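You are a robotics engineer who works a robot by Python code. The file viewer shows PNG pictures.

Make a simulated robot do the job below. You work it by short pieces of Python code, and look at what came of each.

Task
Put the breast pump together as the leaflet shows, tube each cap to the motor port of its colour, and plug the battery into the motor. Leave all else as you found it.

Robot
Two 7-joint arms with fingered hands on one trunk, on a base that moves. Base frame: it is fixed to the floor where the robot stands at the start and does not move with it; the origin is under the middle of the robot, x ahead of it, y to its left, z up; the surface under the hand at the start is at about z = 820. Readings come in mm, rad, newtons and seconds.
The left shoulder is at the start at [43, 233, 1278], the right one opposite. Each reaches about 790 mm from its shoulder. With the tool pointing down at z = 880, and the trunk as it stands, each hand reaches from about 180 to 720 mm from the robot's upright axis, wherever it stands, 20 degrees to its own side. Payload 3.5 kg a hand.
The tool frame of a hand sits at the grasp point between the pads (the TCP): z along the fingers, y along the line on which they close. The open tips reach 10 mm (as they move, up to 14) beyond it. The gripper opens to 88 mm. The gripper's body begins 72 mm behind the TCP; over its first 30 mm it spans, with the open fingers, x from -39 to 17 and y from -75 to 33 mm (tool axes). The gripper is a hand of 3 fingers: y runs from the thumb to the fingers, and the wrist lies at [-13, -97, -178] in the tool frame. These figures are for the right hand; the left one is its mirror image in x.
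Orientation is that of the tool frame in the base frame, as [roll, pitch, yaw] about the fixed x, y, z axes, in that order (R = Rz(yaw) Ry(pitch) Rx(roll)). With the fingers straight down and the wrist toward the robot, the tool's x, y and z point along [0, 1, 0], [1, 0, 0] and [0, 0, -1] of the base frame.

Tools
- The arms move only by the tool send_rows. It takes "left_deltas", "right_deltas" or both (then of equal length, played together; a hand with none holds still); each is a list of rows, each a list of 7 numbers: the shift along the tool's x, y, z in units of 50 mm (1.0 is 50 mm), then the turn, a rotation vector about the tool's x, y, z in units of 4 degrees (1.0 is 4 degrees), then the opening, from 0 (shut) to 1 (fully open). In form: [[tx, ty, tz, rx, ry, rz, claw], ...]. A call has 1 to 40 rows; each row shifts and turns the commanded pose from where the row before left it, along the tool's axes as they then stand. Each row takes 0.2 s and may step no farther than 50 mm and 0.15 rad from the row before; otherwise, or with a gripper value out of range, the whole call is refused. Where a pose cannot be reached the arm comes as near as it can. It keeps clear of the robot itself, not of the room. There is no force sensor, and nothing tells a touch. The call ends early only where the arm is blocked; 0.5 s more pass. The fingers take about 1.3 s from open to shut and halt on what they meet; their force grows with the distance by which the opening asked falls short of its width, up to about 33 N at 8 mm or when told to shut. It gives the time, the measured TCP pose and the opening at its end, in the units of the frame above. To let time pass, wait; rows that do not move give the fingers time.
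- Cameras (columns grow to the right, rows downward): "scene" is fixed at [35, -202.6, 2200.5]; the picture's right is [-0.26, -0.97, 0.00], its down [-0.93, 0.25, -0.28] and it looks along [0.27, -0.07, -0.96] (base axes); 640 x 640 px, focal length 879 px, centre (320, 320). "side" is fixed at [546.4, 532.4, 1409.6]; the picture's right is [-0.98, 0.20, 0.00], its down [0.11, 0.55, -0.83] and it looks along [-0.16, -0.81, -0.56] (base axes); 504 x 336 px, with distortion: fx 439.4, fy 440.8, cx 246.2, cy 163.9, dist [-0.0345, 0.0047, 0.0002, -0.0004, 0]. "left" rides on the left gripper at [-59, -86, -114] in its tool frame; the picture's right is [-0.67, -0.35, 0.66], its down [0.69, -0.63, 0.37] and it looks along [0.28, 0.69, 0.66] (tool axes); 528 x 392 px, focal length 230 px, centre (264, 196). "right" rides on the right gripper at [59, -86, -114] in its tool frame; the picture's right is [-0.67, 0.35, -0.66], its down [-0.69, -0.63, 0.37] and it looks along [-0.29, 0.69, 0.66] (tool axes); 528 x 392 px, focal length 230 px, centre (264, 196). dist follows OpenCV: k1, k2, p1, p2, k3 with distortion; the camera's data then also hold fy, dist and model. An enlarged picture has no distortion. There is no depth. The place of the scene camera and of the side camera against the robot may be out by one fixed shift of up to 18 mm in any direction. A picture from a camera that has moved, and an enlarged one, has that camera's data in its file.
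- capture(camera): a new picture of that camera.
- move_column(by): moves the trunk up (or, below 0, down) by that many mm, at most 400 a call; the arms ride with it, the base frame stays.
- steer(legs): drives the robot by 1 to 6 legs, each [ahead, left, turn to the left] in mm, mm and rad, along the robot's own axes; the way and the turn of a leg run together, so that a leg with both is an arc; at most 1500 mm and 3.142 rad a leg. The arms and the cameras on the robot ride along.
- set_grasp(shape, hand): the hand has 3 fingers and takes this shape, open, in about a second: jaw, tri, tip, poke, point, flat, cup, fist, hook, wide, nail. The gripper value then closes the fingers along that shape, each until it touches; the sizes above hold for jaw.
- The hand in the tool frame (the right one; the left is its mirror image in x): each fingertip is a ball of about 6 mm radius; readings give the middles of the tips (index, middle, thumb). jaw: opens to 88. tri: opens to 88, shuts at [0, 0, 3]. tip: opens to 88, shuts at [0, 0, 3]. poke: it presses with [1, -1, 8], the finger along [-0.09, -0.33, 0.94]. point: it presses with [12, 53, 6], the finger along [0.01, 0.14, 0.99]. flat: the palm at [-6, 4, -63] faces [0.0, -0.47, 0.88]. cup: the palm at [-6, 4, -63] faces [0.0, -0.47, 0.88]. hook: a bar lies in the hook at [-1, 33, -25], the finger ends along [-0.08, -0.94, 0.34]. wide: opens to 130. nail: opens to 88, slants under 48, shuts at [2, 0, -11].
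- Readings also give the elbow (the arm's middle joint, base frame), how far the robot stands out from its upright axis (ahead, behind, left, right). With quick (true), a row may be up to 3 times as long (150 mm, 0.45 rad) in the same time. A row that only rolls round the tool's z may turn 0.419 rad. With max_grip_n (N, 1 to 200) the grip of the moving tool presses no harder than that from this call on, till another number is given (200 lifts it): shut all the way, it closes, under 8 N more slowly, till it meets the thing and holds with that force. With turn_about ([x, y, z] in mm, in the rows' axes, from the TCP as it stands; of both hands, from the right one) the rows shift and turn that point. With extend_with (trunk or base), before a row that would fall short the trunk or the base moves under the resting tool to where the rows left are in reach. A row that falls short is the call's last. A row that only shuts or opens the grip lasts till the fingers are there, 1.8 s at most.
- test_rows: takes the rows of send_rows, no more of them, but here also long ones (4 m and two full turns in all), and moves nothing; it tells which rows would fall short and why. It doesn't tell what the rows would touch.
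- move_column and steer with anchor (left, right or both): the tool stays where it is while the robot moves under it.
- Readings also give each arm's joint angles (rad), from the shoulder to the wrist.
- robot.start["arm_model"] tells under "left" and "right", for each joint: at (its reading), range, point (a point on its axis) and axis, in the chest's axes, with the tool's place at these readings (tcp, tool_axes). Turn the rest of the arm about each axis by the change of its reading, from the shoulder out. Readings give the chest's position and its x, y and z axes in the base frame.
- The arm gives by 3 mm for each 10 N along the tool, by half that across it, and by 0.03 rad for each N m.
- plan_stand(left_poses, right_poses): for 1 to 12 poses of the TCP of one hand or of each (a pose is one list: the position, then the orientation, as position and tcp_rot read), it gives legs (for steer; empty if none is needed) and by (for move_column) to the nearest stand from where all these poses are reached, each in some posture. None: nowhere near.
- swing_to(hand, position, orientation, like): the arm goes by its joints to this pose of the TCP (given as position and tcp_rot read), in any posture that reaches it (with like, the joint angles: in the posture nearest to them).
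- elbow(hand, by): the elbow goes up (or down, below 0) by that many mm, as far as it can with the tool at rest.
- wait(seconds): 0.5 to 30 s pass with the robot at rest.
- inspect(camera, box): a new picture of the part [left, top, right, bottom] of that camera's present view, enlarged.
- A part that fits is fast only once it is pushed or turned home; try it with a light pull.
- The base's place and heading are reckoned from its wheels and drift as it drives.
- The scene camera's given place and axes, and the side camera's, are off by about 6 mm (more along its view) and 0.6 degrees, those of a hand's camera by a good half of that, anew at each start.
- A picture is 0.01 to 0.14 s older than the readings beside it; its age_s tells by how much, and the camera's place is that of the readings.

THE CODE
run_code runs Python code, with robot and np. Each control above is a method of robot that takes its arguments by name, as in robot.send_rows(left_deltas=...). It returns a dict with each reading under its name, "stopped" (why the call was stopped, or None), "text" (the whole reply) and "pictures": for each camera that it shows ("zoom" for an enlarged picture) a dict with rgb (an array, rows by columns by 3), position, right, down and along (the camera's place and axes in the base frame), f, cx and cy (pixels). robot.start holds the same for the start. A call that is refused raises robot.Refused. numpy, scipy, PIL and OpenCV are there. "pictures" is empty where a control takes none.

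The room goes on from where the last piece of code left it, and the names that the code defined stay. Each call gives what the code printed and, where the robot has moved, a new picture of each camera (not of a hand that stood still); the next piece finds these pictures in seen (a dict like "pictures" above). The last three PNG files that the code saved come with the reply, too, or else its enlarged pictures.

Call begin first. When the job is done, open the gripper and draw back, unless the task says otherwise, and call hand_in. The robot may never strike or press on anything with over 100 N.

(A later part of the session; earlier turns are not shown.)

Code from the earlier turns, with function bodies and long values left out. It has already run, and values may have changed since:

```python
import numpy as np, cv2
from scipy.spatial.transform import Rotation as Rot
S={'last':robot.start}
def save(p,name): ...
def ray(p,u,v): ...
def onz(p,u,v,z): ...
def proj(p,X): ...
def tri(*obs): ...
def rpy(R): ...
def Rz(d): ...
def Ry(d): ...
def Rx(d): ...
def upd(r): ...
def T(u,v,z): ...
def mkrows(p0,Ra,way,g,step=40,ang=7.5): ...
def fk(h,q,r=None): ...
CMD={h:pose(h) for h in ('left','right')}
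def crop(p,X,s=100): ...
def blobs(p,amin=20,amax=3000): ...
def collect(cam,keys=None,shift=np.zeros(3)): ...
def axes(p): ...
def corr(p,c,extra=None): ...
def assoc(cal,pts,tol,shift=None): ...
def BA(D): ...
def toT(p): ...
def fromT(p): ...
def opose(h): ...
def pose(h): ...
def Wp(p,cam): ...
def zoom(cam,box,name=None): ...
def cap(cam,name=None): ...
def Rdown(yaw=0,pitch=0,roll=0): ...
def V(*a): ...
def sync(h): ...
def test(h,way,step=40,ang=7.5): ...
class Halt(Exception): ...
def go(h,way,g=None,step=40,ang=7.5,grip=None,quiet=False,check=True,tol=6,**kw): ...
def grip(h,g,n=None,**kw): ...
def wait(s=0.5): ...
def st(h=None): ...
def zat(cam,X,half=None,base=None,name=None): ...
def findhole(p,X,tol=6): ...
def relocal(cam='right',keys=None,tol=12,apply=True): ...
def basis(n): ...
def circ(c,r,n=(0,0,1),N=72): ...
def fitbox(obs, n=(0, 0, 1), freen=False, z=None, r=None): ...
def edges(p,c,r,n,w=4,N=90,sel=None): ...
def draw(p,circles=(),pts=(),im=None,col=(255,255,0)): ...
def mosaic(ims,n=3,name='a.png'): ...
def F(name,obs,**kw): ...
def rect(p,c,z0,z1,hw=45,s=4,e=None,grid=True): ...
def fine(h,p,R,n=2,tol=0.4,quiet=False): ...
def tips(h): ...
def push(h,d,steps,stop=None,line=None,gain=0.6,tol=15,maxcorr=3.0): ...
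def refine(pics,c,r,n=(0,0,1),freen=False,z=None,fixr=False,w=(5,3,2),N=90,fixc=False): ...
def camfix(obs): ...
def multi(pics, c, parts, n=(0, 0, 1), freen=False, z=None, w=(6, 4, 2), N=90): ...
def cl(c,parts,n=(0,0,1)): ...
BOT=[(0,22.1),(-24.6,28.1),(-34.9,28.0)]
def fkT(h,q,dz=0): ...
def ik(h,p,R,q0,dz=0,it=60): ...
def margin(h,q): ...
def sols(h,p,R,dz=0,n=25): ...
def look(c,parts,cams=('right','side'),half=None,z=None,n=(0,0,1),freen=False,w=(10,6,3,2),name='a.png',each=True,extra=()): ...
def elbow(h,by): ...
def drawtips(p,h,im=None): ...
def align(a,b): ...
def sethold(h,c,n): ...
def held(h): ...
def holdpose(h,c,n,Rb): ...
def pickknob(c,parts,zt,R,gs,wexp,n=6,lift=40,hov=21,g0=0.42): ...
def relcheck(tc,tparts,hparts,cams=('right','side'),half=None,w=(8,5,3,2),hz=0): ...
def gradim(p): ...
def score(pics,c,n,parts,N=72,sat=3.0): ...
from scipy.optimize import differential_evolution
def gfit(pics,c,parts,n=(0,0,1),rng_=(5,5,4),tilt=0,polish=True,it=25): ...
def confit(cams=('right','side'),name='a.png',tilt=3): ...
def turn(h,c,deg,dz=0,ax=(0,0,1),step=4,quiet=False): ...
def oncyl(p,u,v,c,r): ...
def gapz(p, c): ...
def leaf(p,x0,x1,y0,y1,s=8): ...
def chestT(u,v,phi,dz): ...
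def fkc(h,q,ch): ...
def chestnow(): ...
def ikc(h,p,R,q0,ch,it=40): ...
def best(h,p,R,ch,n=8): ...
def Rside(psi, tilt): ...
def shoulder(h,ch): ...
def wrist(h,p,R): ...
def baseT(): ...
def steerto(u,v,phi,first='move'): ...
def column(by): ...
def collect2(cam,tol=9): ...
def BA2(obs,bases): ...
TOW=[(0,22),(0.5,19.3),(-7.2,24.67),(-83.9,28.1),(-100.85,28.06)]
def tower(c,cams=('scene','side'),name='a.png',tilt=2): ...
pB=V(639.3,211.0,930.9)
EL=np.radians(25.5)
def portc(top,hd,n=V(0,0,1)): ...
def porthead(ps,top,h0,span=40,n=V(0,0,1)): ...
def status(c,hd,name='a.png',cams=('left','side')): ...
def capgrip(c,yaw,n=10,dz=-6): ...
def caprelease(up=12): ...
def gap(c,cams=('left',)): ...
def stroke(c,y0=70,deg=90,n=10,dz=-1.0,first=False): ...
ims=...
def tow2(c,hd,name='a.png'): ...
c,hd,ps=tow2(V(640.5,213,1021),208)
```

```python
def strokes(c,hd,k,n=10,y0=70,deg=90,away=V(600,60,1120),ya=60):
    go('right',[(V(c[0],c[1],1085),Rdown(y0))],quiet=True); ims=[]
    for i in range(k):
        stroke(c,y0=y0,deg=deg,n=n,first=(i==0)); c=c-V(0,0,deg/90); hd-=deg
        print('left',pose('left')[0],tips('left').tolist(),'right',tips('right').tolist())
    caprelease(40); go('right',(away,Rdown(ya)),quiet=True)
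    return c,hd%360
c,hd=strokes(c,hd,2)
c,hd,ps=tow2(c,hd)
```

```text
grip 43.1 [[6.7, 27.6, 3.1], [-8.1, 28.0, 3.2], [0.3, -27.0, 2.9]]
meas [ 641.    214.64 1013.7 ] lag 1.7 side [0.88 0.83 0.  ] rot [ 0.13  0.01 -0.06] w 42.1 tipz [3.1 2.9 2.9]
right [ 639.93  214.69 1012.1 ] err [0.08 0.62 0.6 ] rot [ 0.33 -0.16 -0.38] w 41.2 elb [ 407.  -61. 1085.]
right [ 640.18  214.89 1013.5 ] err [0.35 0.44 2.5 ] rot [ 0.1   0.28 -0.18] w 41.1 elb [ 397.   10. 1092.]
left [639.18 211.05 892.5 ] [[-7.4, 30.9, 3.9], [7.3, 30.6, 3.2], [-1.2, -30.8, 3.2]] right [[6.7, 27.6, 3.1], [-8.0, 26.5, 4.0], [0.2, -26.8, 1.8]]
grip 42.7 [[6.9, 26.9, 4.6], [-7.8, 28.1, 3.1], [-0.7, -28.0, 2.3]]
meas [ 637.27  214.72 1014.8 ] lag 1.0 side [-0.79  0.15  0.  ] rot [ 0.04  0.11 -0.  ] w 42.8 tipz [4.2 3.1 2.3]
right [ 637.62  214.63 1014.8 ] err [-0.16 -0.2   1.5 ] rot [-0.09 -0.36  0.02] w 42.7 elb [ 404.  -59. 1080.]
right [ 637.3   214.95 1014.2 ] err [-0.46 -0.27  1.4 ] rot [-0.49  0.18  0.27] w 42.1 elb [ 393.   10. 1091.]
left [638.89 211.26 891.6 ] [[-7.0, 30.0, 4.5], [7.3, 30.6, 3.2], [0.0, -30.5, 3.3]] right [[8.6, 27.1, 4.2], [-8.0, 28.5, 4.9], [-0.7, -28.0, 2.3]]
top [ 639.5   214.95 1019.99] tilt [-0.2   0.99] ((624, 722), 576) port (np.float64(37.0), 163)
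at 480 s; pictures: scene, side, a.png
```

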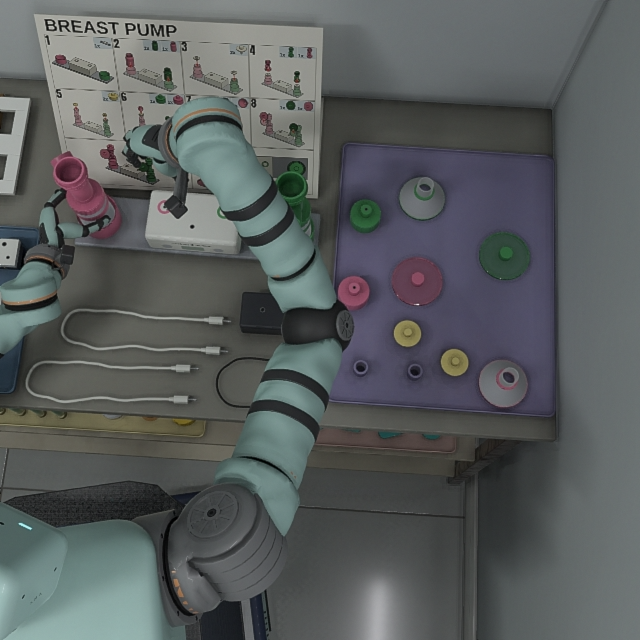

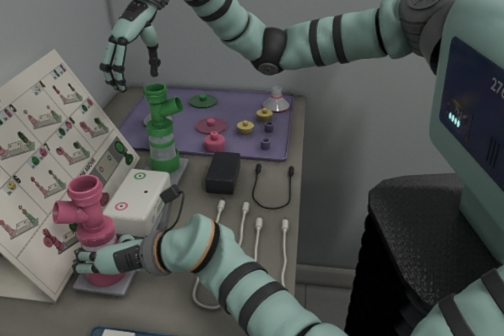

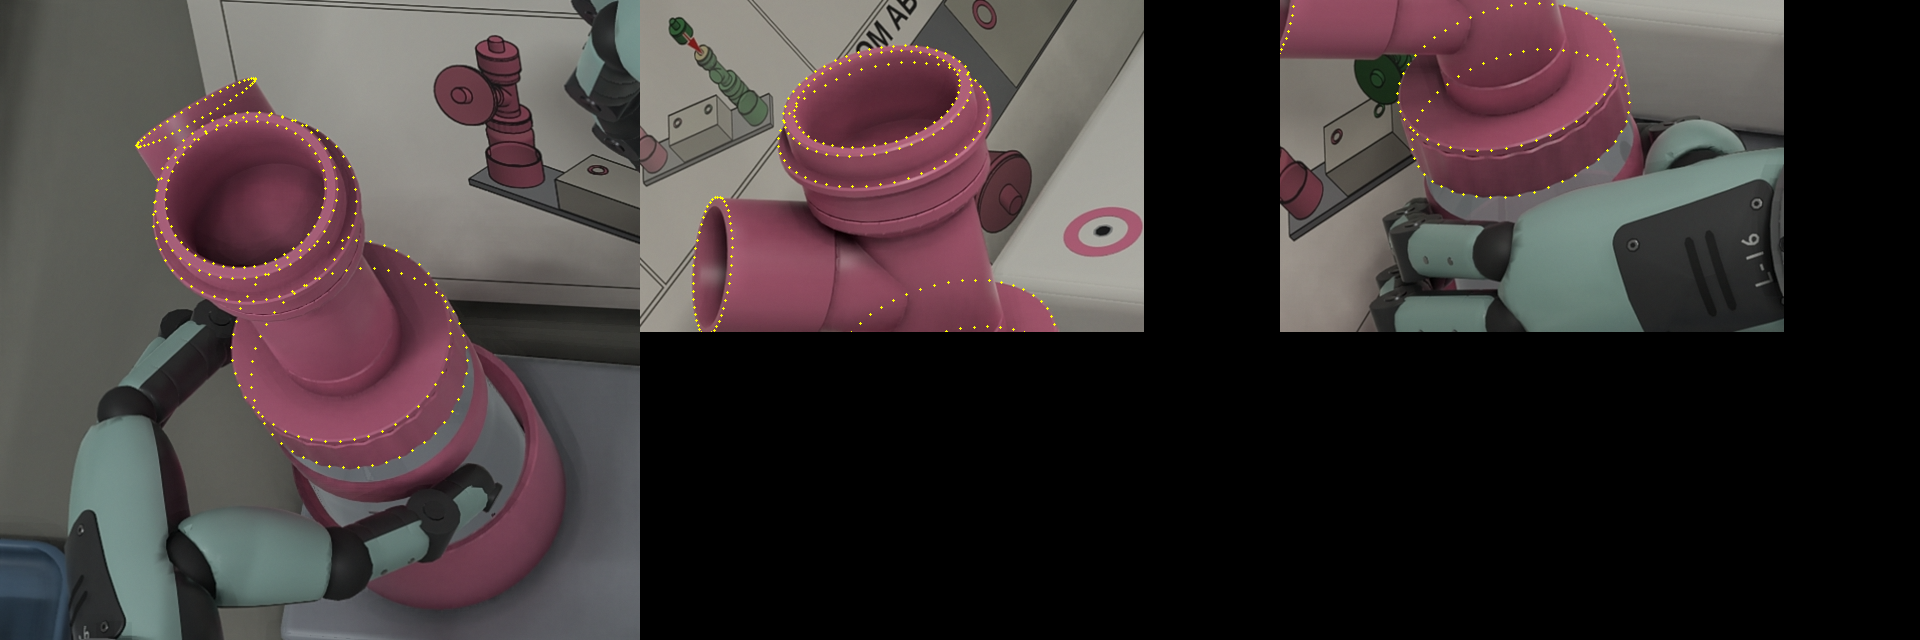

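```python
def tighten(c,hd,y0=70,deg=90,n=12,stepd=15,limit=1.3):
    go('right',[(V(c[0],c[1],1085),Rdown(y0))],quiet=True)
    go('right',(V(c[0],c[1],c[2]+8),Rdown(y0)),quiet=True); capgrip(c,y0,n); push('right',(0,0,-1),[1.5])
    def yawerr():
        return np.degrees(Rot.from_matrix(pose('right')[1]@CMD['right'][1].T).as_rotvec())[2]
    e0=yawerr(); Rl0=pose('left')[1]; ims=[]
    for i in range(int(deg/stepd)):
        turn('right',CMD['right'][0]+CMD['right'][1]@V(0,0.5,0),-stepd,dz=-0.1,step=3,quiet=True)
        a=zat('left',V(c[0],c[1],900),75); b=zat('right',c-V(0,0,30),90); ims+=[a['rgb'][::2,::2],b['rgb'][::2,::2]]
        print(i,'yaw lag %.2f'%(yawerr()-e0),'left rot',np.degrees(Rot.from_matrix(pose('left')[1]@Rl0.T).as_rotvec()),'R tips',tips('right')[:,0],'L tips z',tips('left')[:,2],S['last']['right_width'],S['last']['left_width'])
        if yawerr()-e0>limit: break
    mosaic(ims[0::2]+ims[1::2],len(ims)//2,'b.png')
tighten(c,hd)
caprelease(40); go('right',(V(600,60,1120),Rdown(60)),quiet=True)
c,hd,ps=tow2(c,(hd-70)%360)
```

```text
grip 42.7 [[7.7, 28.3, 4.1], [-8.0, 28.0, 2.8], [0.1, -27.5, 2.3]]
meas [ 638.54  214.42 1012.8 ] lag 0.6 side [-0.4  -0.67  0.  ] rot [ 0.01 -0.13  0.11] w 42.3 tipz [4.1 2.5 2.3]
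0 yaw lag -0.01 left rot [-0.08  0.07 -0.15] R tips [ 7.7 -7.8 -0.2] L tips z [4.3 3.3 1.8] 41.6 47.8
1 yaw lag -0.14 left rot [-0.08  0.07 -0.03] R tips [ 7.4 -7.8  1.1] L tips z [4.3 3.3 1.8] 41.6 47.8
2 yaw lag -0.03 left rot [-0.   -0.   -0.11] R tips [ 7.4 -7.8 -1.7] L tips z [4.3 3.3 1.5] 41.3 47.8
3 yaw lag 0.13 left rot [-0.   -0.   -0.11] R tips [ 7.4 -7.8  0.1] L tips z [4.3 3.3 1.5] 41.3 47.8
4 yaw lag -0.00 left rot [-0.08 -0.08  0.  ] R tips [ 7.4 -7.8 -1.1] L tips z [4.3 3.3 1.5] 41.2 47.8
5 yaw lag 0.68 left rot [-0.15  0.07 -0.25] R tips [ 7.4 -7.  -2.6] L tips z [3.7 3.3 2.4] 40.4 47.8
top [ 637.63  219.24 1019.38] tilt [-1.06  2.06] ((248, 412), 411) port (np.float64(326.5), 131)
at 503 s; pictures: scene, side, b.png, a.png
```

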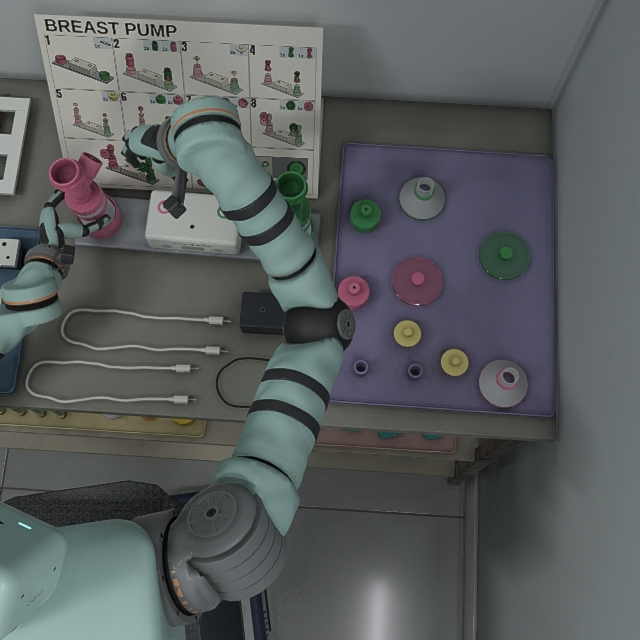

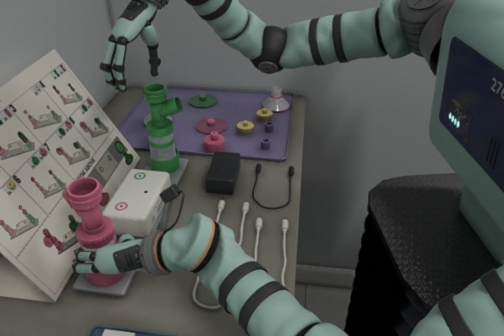

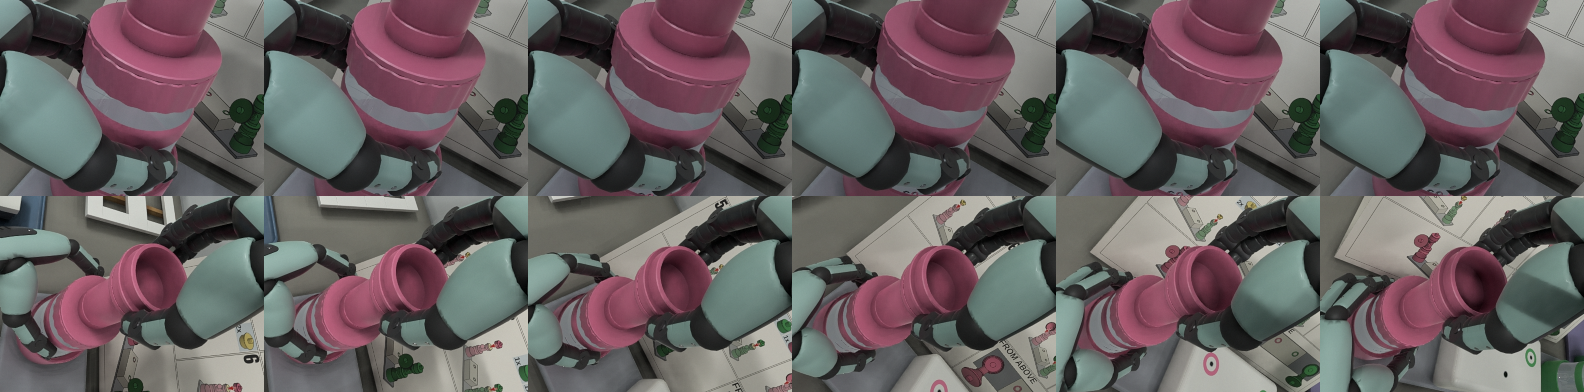

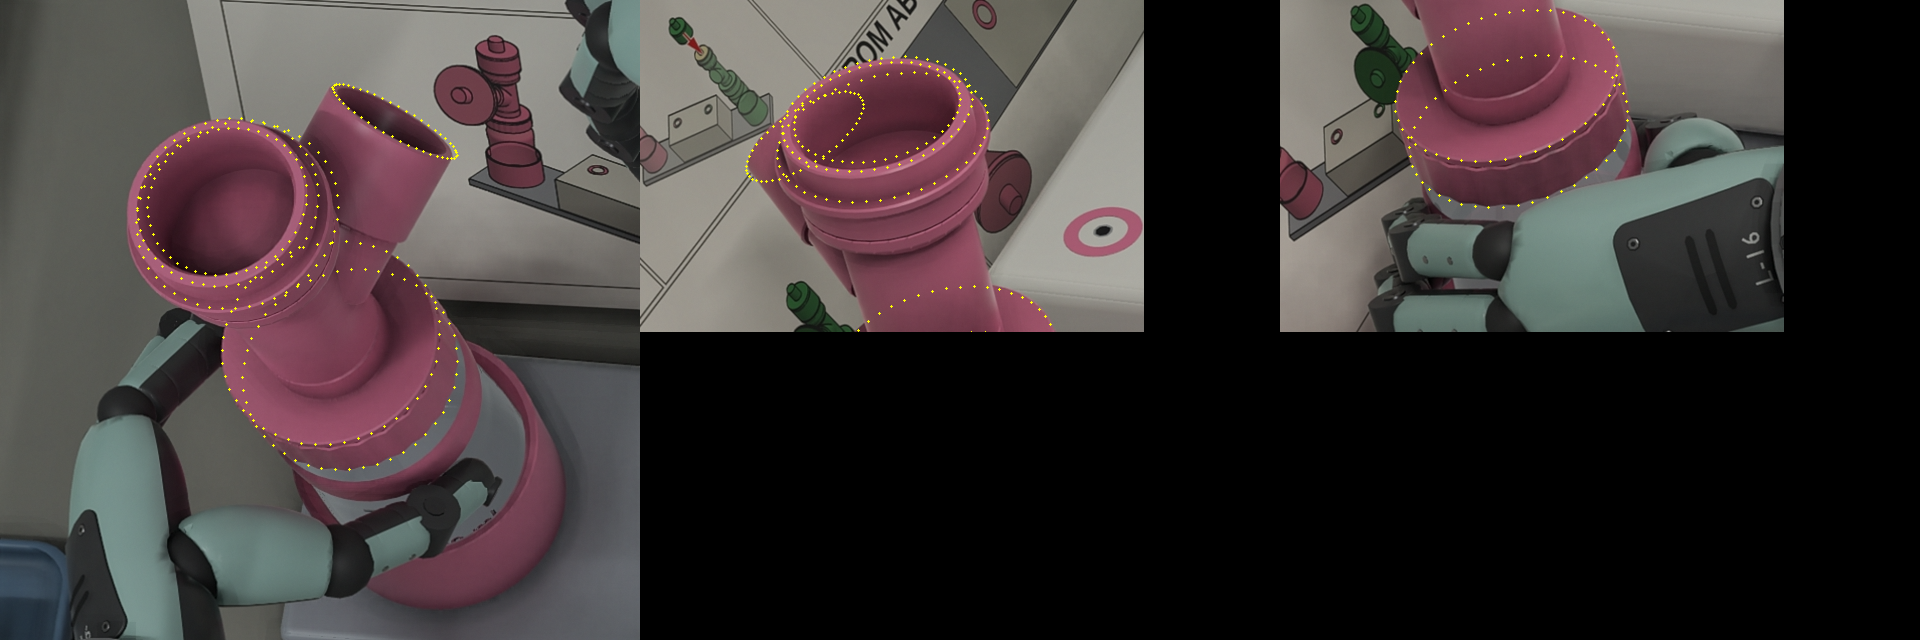

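```python
c,hd,ps=tow2(V(637,221,1019.3),hd,name='c.png')
def tighten(c,y0=70,deg=30,n=14,stepd=6,limit=1.2,dz=-13,cc=None):
    cc=c if cc is None else cc
    go('right',[(V(c[0],c[1],1085),Rdown(y0))],quiet=True)
    go('right',(V(c[0],c[1],c[2]+8),Rdown(y0)),quiet=True); capgrip(c,y0,n,dz=dz)
    go('right',(CMD['right'][0]+V(cc[0]-c[0],cc[1]-c[1],-1.5),None),check=False,step=2)
    def yawerr():
        return np.degrees(Rot.from_matrix(pose('right')[1]@CMD['right'][1].T).as_rotvec())[2]
    e0=yawerr(); Rl0=pose('left')[1]; ims=[]
    for i in range(int(deg/stepd)):
        turn('right',CMD['right'][0]+CMD['right'][1]@V(0,0.5,0),-stepd,step=2,quiet=True)
        a=zat('left',V(c[0],c[1],900),75); b=zat('right',c-V(0,0,30),90); ims+=[a['rgb'][::2,::2],b['rgb'][::2,::2]]
        print(i,'yaw lag %.2f'%(yawerr()-e0),'left rot',np.degrees(Rot.from_matrix(pose('left')[1]@Rl0.T).as_rotvec()),'R tips',tips('right')[:,0],'L tips z',tips('left')[:,2],S['last']['right_width'],S['last']['left_width'])
        if yawerr()-e0>limit: break
    mosaic(ims[0::2]+ims[1::2],len(ims)//2,'b.png')
grip('left',0.44,12,quiet=True)
tighten(c,y0=60,cc=V(639.5,214,0))
caprelease(45); go('right',(V(600,60,1120),Rdown(60)),quiet=True)
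c,hd,ps=tow2(V(639,216,1019.3),hd-10)
```

```text
top [ 636.88  221.65 1020.13] tilt [-1.63  2.79] ((405, 545), 465) port (np.float64(327.0), 127)
grip 37.9 [[7.6, 26.4, 4.1], [-7.1, 24.2, 3.0], [0.3, -25.3, 2.5]]
right [ 638.87  213.48 1005.9 ] err [0.41 0.76 0.1 ] rot [ 0.34 -0.13 -0.06] w 37.5 elb [ 396.  -45. 1066.]
0 yaw lag 0.44 left rot [-0.   -0.24 -0.21] R tips [ 8.  -7.7 -2.4] L tips z [2.1 3.  3. ] 37.0 47.3
1 yaw lag 0.43 left rot [ 0.04 -0.04 -0.53] R tips [ 7.7 -7.5 -2.4] L tips z [3.3 3.  3. ] 37.0 47.3
2 yaw lag 0.64 left rot [-0.   -0.16 -0.71] R tips [ 7.7 -7.5 -2.4] L tips z [3.5 3.  3.3] 37.0 47.3
3 yaw lag 0.97 left rot [-0.06 -0.02 -0.8 ] R tips [ 7.7 -7.5  0.2] L tips z [3.5 2.6 3. ] 37.3 47.6
4 yaw lag 0.66 left rot [-0.06 -0.1  -0.87] R tips [ 7.7 -7.3  0.2] L tips z [3.5 2.6 3. ] 37.3 47.9
top [ 638.59  218.12 1019.85] tilt [-0.56  2.2 ] ((607, 714), 578) port (np.float64(318.5), 133)
at 521 s; pictures: scene, side, c.png, b.png, a.png
```

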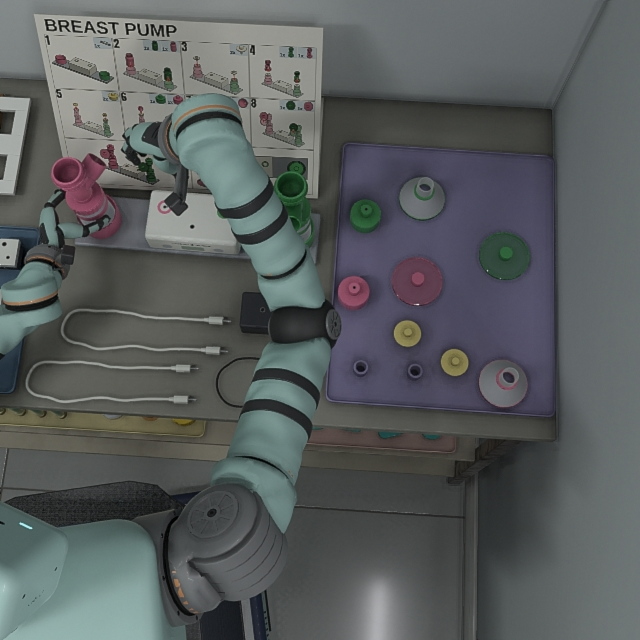

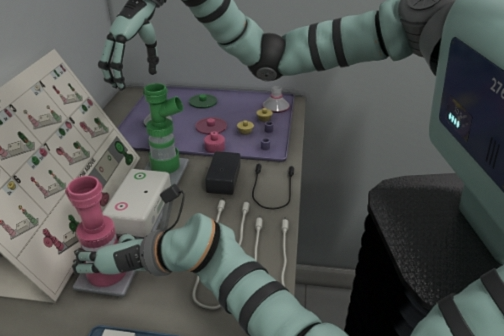

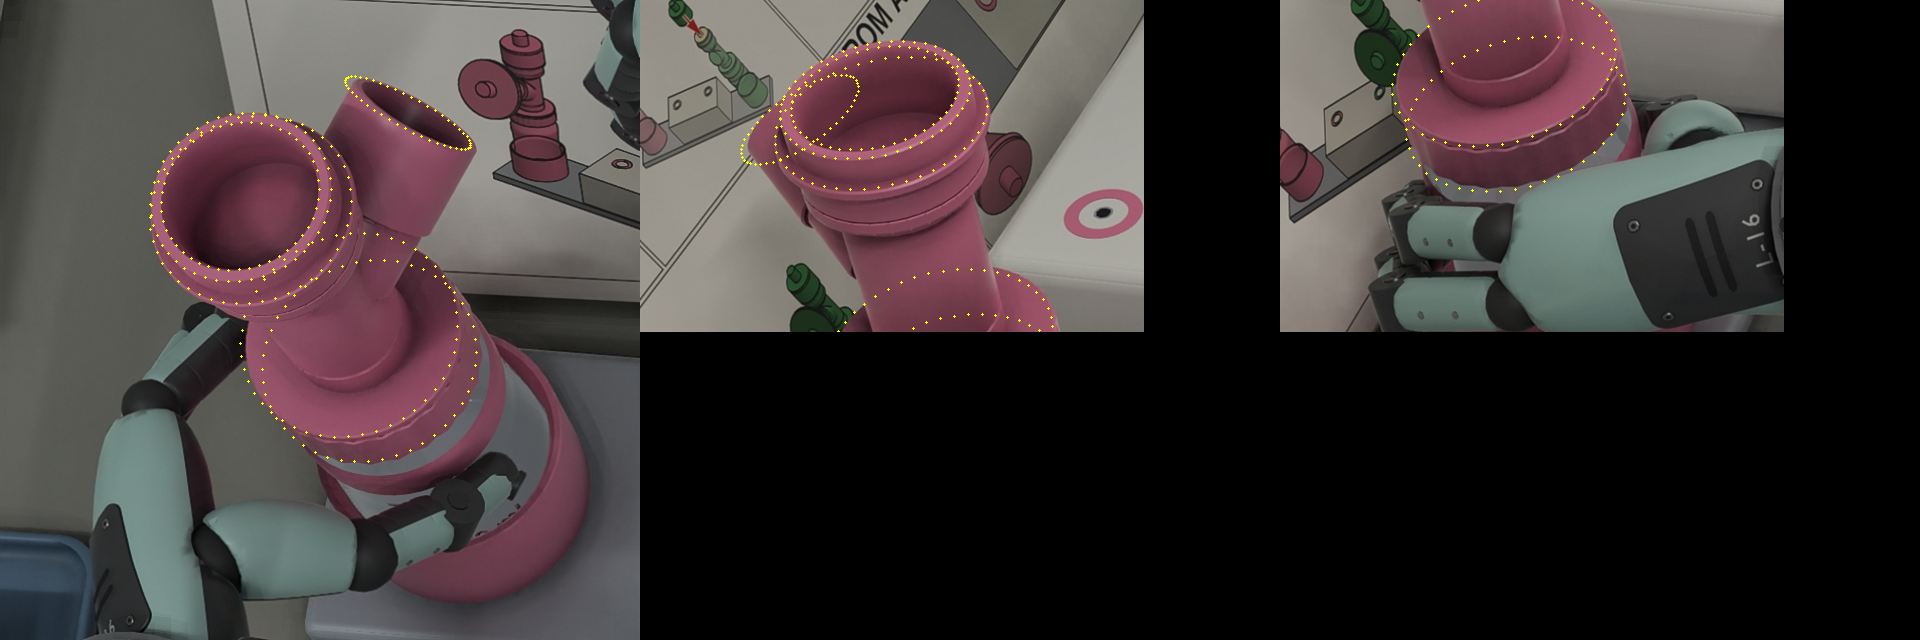

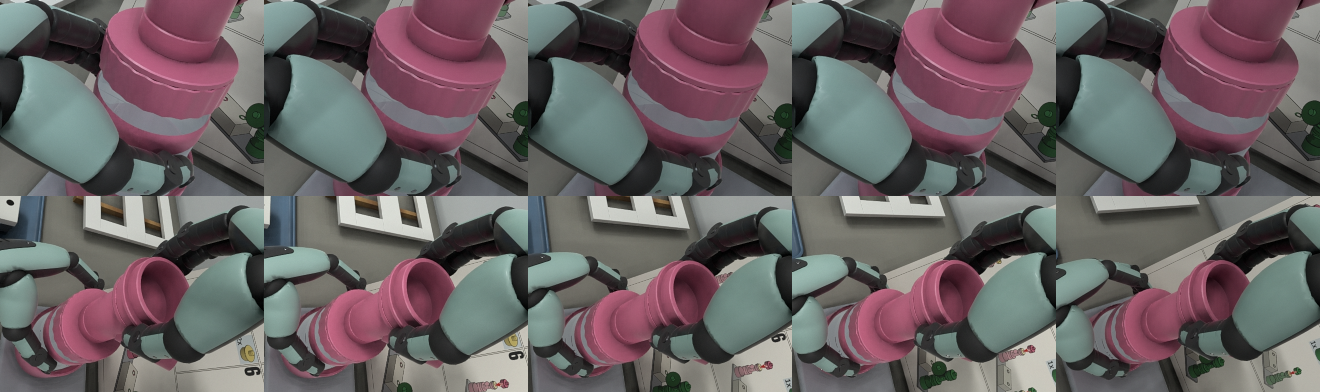

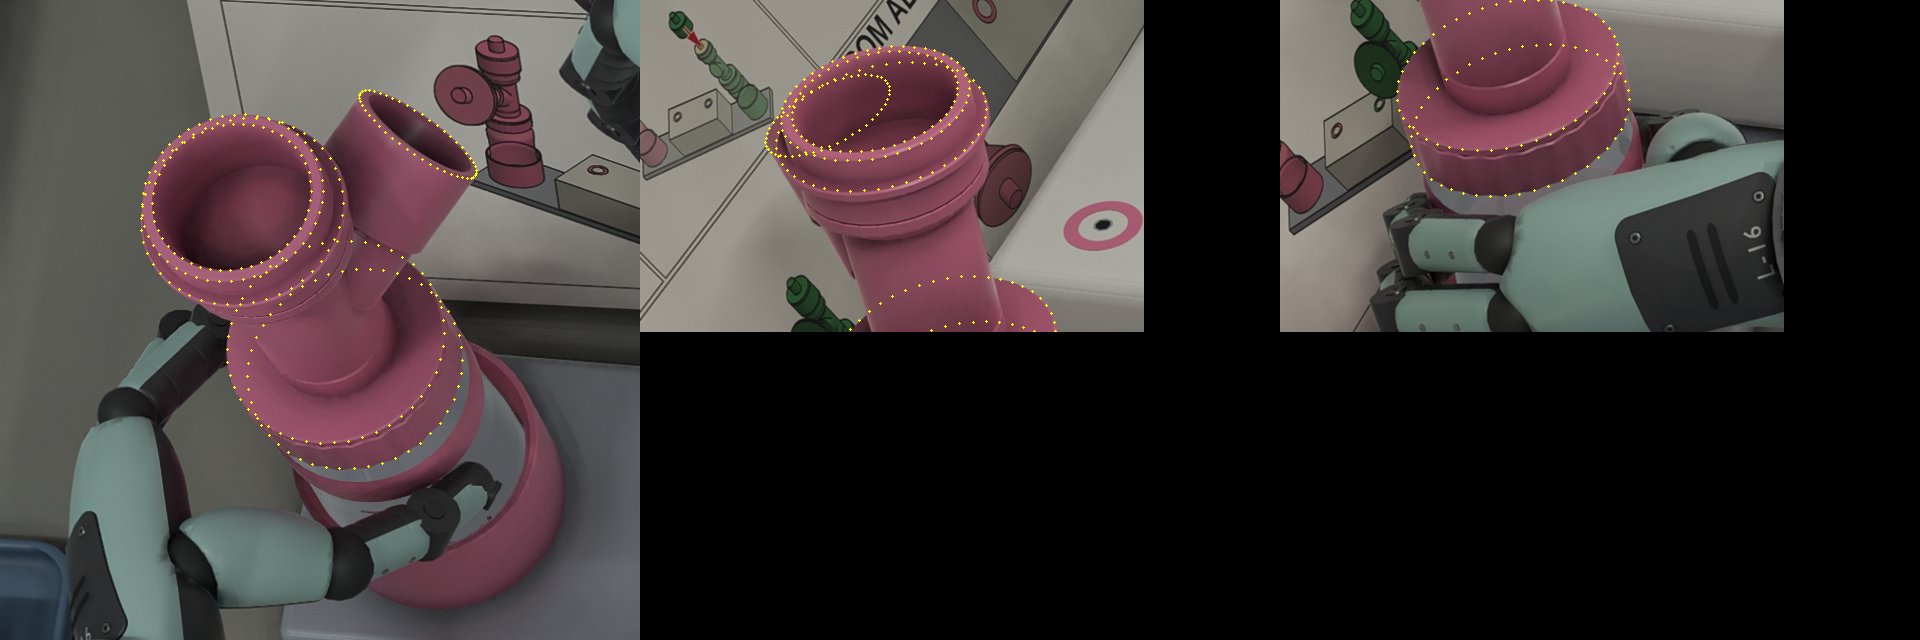

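```python
grip('left',0.62,quiet=True); grip('left',0.9,quiet=True); sync('left')
p,R=CMD['left']; go('left',(p-R[:,2]*90,None),step=15)
c,hd,ps=tow2(V(639.5,213,1019.3),hd,name='b.png')
def spin(c,hd,target,y0=60,maxs=75):
    tot=(hd-target)%360; k=int(np.ceil(tot/maxs)); go('right',[(V(c[0],c[1],1075),Rdown(y0))],quiet=True)
    for i in range(k):
        go('right',(V(c[0],c[1],c[2]+8),Rdown(y0)),quiet=True); capgrip(c,y0,8)
        turn('right',CMD['right'][0]+CMD['right'][1]@V(0,0.5,0),-tot/k,dz=0.5); caprelease(12)
    go('right',(CMD['right'][0]+V(0,0,35),None),quiet=True)
spin(c,hd,178.7)
go('right',(V(600,60,1120),Rdown(60)),quiet=True)
c,hd,ps=tow2(c,179)
```

```text
left [582.48 268.65 933.3 ] err [-1.35  2.36  1.28] rot [0. 0. 0.] w 79.7 elb [189. 508. 971.]
top [ 640.15  213.28 1018.95] tilt [-0.11  0.07] ((604, 707), 566) port (np.float64(317.5), 139)
grip 43.1 [[8.1, 27.4, 4.1], [-6.4, 27.7, 3.2], [0.0, -29.3, 2.4]]
right [ 640.5   214.26 1013.4 ] err [-0.62  0.77  0.2 ] rot [ 0.18  0.04 -0.39] w 43.0 elb [ 395.   -7. 1082.]
grip 43.3 [[7.2, 27.6, 2.4], [-8.3, 28.0, 3.5], [0.1, -28.7, 3.4]]
right [ 639.87  213.93 1011.2 ] err [ 0.37 -0.89 -0.9 ] rot [ 0.1  -0.08 -0.27] w 42.0 elb [ 397.  -10. 1089.]
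top [ 642.15  210.9  1018.84] tilt [-0.1   0.13] ((555, 658), 532) port (np.float64(178.0), 274)
at 553 s; pictures: scene, left, side, b.png, a.png
```

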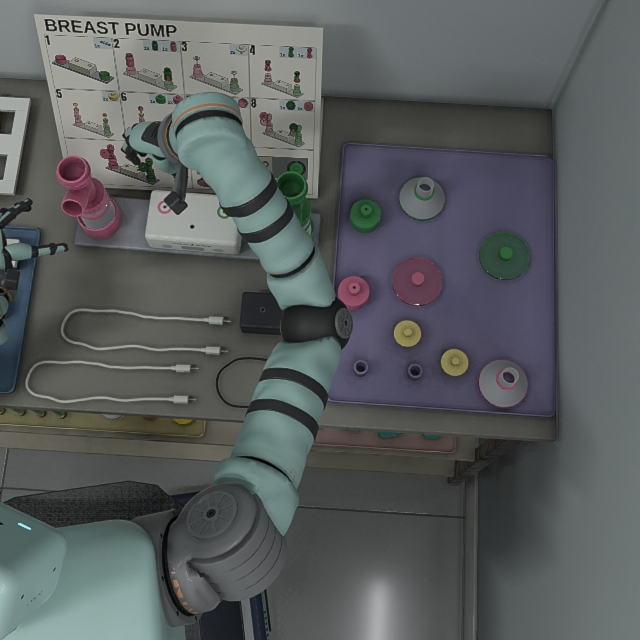

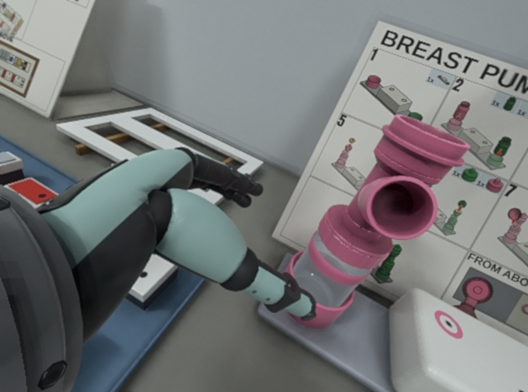

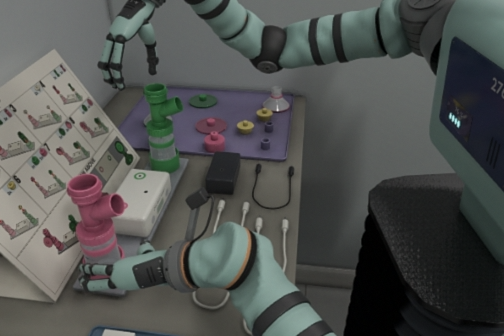

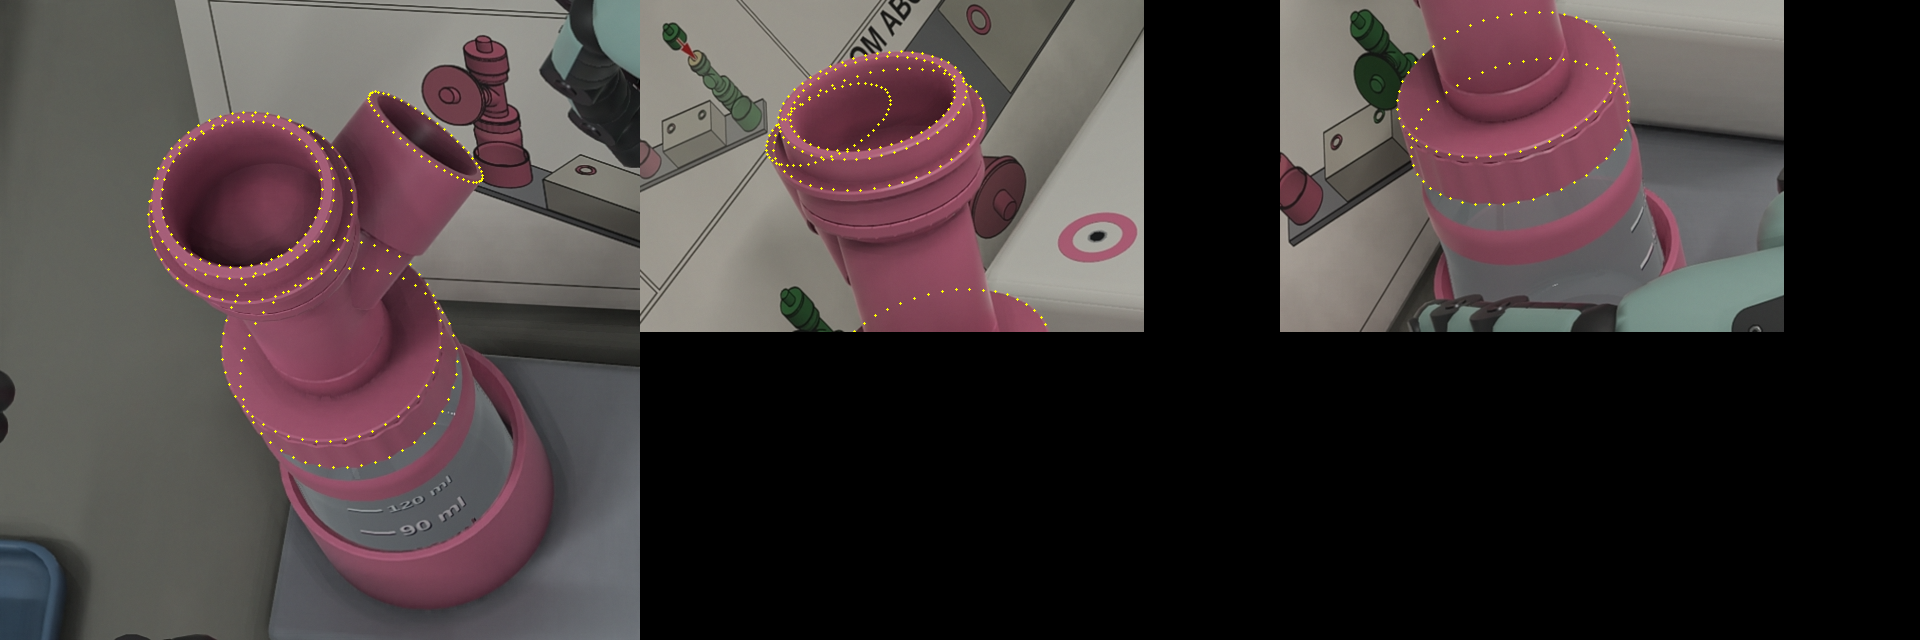

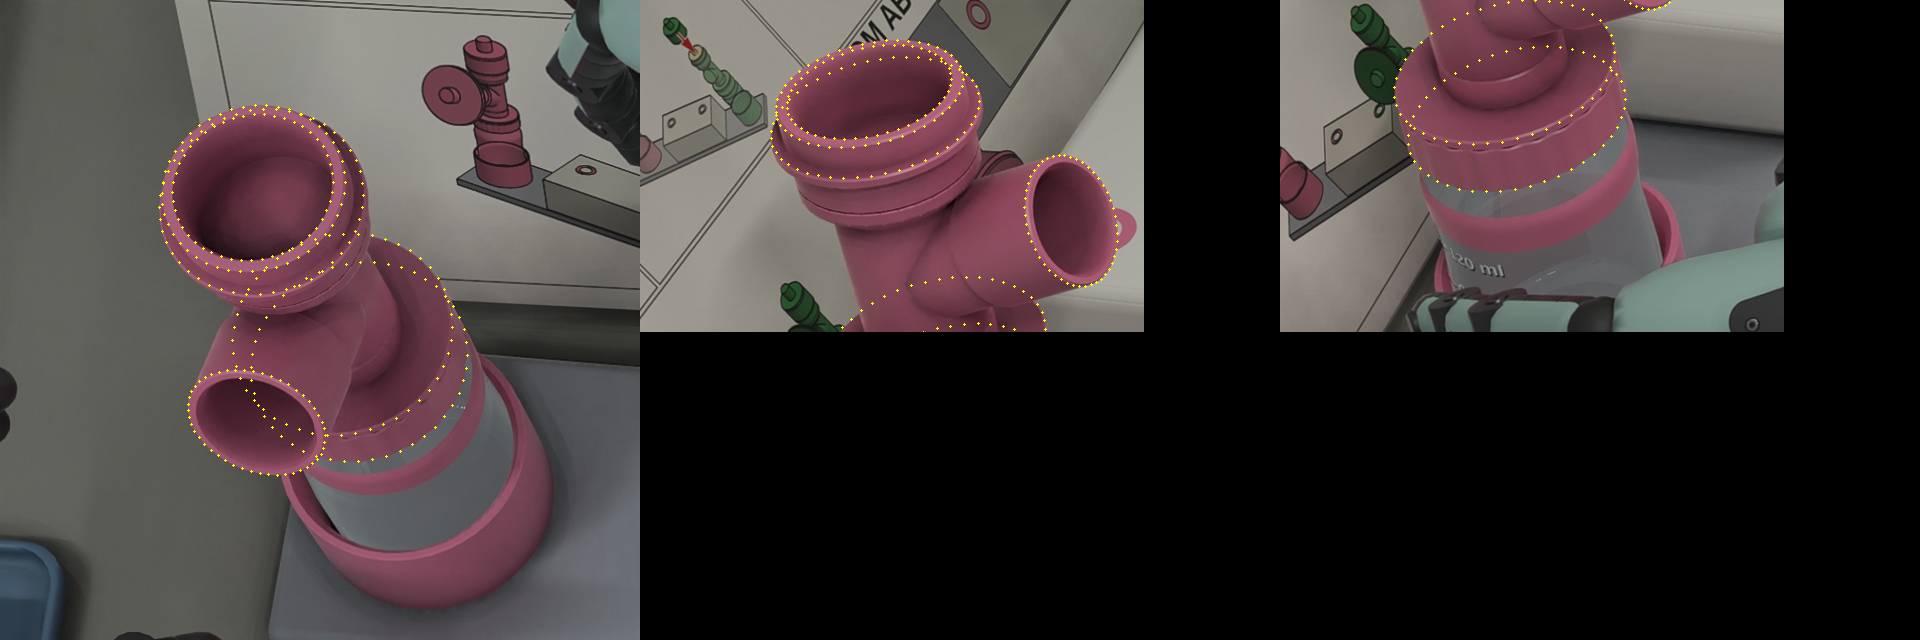

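```python
pT=c.copy()
go('left',[(V(520,290,990),None),(V(450,220,1010),Rside(-45,30))])
go('right',(V(520,-40,1150),Rdown(40)))
steerto(35,70,-3,first='turn')
column(-30); wait(0.5)
relocal(tol=14)
```

```text
left [ 449.47  220.61 1009.9 ] err [-0.53  0.61 -0.1 ] rot [ 0.1  -0.17  0.19] w 79.7 elb [155. 479. 933.]
right [ 523.09  -40.17 1150.9 ] err [ 3.09 -0.17  0.9 ] rot [0.4  0.06 0.22] w 57.2 elb [ 346. -281. 1127.]
base (array([39.89, 72.51,  0.  ]), np.float64(-2.7582860993508227)) [519.0, 244.0, 381.0, 556.0]
left [ 479.69   41.63 1010.  ] x [-0.25  0.43 -0.87] y [0.86 0.51 0.  ] z [ 0.44 -0.75 -0.5 ] w 79.7 J [ 0.56  0.37 -0.8   2.33  0.34 -1.79  2.59] el [260. 371. 933.]
right [ 485.13 -230.09 1149.8 ] x [-0.43  0.9   0.01] y [ 0.9   0.43 -0.  ] z [-0.01  0.01 -1.  ] w 57.2 J [ 0.9   1.08 -0.02  2.01  2.14 -2.2   1.09] el [ 252. -414. 1124.]
chest [  52.66   67.74 1153.9 ] [-232.0, 223.0]
left [478.33  44.65 982.6 ] x [-0.25  0.43 -0.87] y [0.86 0.51 0.  ] z [ 0.44 -0.75 -0.5 ] w 79.7 J [ 0.57  0.35 -0.79  2.36  0.34 -1.83  2.59] el [264. 365. 897.]
right [ 482.44 -227.21 1122.4 ] x [-0.43  0.9   0.01] y [ 0.9   0.43 -0.  ] z [-0.01  0.01 -1.  ] w 57.1 J [ 1.1   1.57 -0.48  2.06  2.11 -1.52  0.8 ] el [ 197. -453. 1204.]
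pp [-0.29  0.11  0.  ]
gp [-0.26  0.05  0.  ]
bj [-0.29 -0.01  0.  ]
pc [-0.34 -0.08  0.  ]
mj [-0.32  0.07  0.  ]
gc [-0.22 -0.09  0.  ]
fix deg -0.00743178224724306 t [0.3  0.07 0.  ] res [0.09 0.05 0.01 0.11 0.07 0.12]
at 560 s; pictures: scene, right, left, side, 1394_zoom.png, 1395_zoom.png, 1396_zoom.png
```

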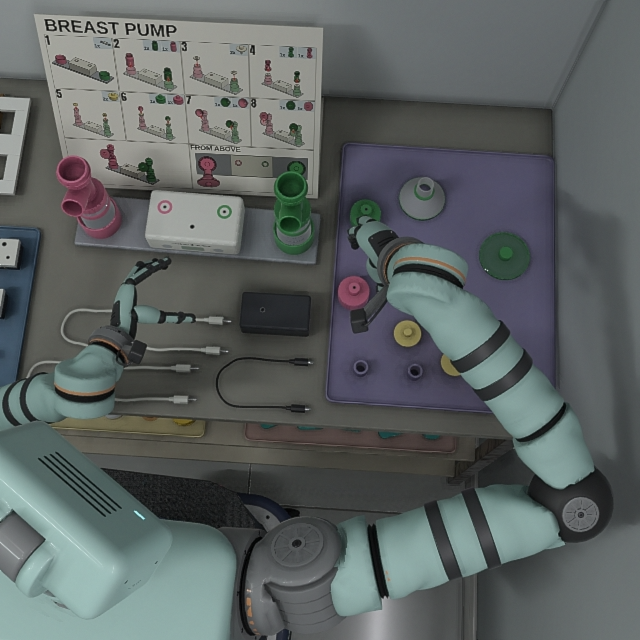

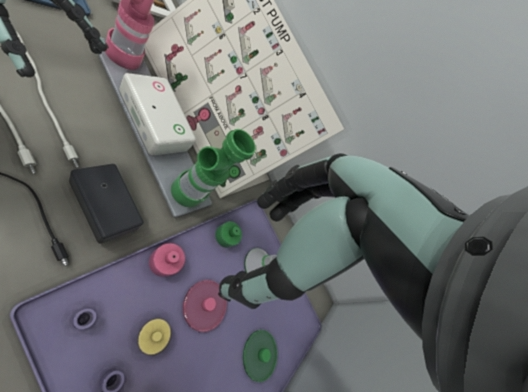

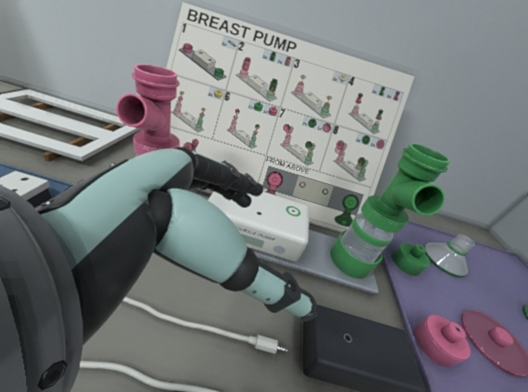

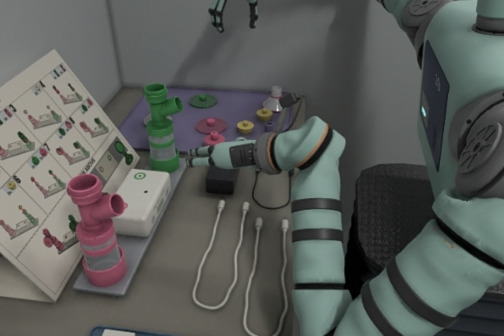

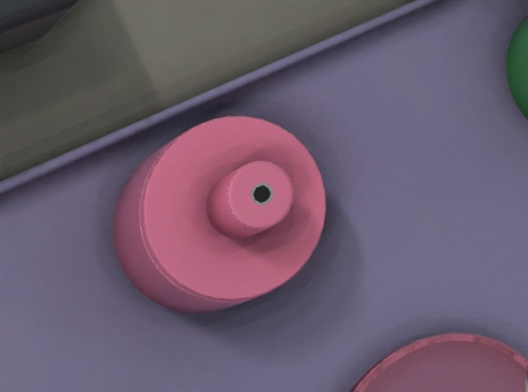

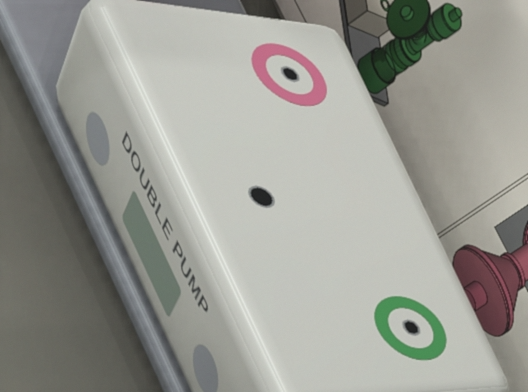

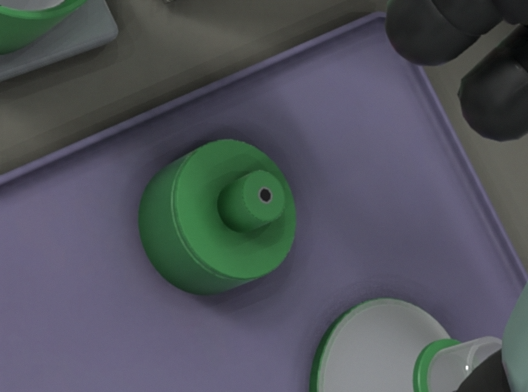

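```python
elbow('left',150)
gT,hd,ps=tow2(V(635.6,-109.4,1024.5),179)
RL=Rside(-60,30); t=V(gT[0],gT[1],891)-RL@V(0,0,3)
print(test('left',[(t-RL[:,2]*75,RL),(t,RL)]))
```

```text
left [479.3   44.25 980.5 ] x [-0.25  0.43 -0.87] y [0.86 0.51 0.  ] z [ 0.44 -0.75 -0.5 ] w 79.7 J [ 0.84  0.58 -1.03  2.37  0.48 -1.93  3.01] el [330. 406. 966.]
top [ 635.54 -109.34 1024.62] tilt [-0.09  0.17] ((548, 668), 556) port (np.float64(181.5), 292)
every row is in reach
at 560 s; pictures: scene, side, a.png
```

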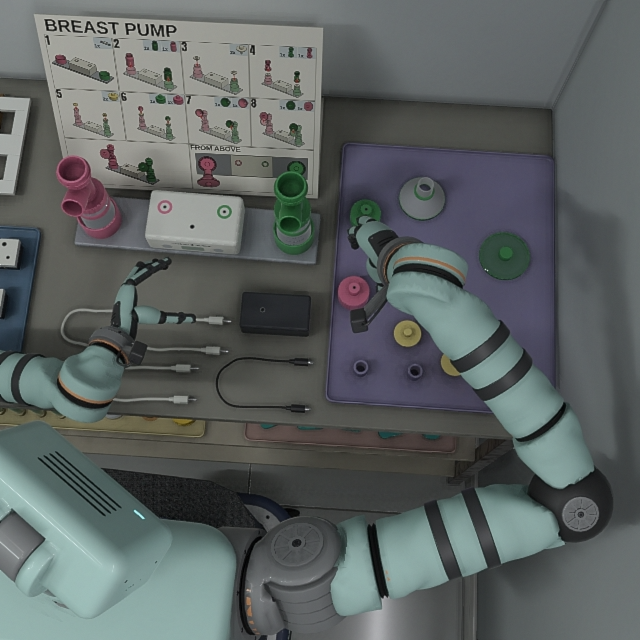

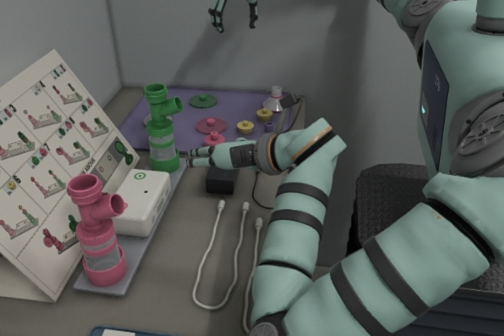

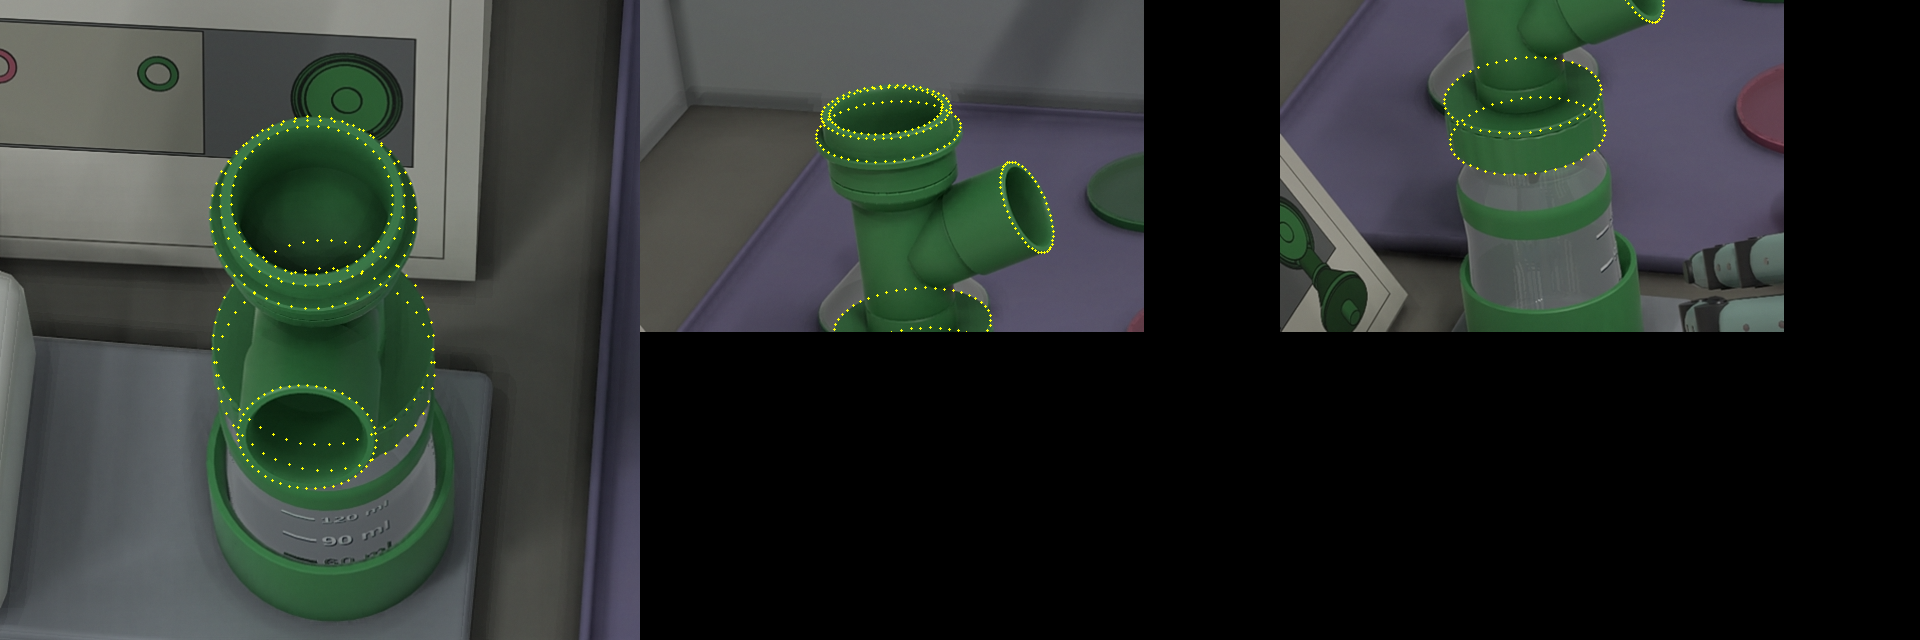

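```python
go('left',(V(545,-10,965),RL),step=25)
go('left',(t-RL[:,2]*75,RL),step=20); fine('left',t-RL[:,2]*45,RL,n=1)
a=zat('left',V(gT[0],gT[1],895),70); print(gfit([a],V(gT[0],gT[1],931.2),BOT[1:],rng_=(5,5,0)))
go('left',(t,RL),step=10); fine('left',t,RL,n=1)
for g in (0.75,0.66,0.6,0.5):
    r=grip('left',g,6,quiet=True); print(g,r['left_width'],tips('left').tolist())
r=grip('left',0.46,10); print(tips('left').tolist())
c,hd,ps=tow2(gT,hd)
```

```text
left [543.65 -10.7  964.  ] err [-1.35 -0.7  -1.  ] rot [ 0.22  0.11 -0.01] w 79.7 elb [329. 344. 943.]
left [601.72 -50.89 927.7 ] err [-0.05 -0.05 -2.3 ] rot [ 0.07  0.02 -0.01] w 79.7 elb [333. 305. 940.]
fine left [615.1  -74.83 916.7 ] err [ 0.34 -1.49  1.7 ] rot [ 0.07  0.02 -0.01] elb [335. 280. 948.]
(array([ 636.8 , -110.11,  931.2 ]), array([0., 0., 1.]), ((51, 70), 61))
left [ 633.43 -103.3   893.8 ] err [-0.81  3.79  1.3 ] rot [ 0.07  0.02 -0.01] w 79.7 elb [342. 246. 963.]
fine left [ 632.84 -109.22  893.  ] err [-1.4  -2.13  0.5 ] rot [ 0.07  0.02 -0.01] elb [343. 242. 965.]
0.75 65.6 [[-6.3, 39.2, 4.5], [7.2, 38.8, 2.4], [0.5, -38.1, 3.4]]
0.66 57.4 [[-7.5, 35.4, 2.7], [7.2, 34.5, 2.8], [0.0, -35.0, 2.5]]
0.6 53.4 [[-7.1, 33.0, 3.2], [7.6, 33.2, 3.7], [0.2, -34.3, 3.8]]
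0.5 50.4 [[-6.9, 30.6, 2.5], [7.1, 31.3, 2.9], [0.4, -31.3, 3.0]]
left [ 634.38 -108.16  892.1 ] err [ 1.54  1.06 -0.9 ] rot [0. 0. 0.] w 49.7 elb [343. 242. 964.]
[[-6.6, 29.9, 4.4], [7.1, 31.3, 2.9], [0.4, -31.3, 3.0]]
top [ 634.89 -109.42 1024.64] tilt [-0.13  0.12] ((576, 674), 552) port (np.float64(181.5), 308)
at 570 s; pictures: scene, left, side, a.png
```

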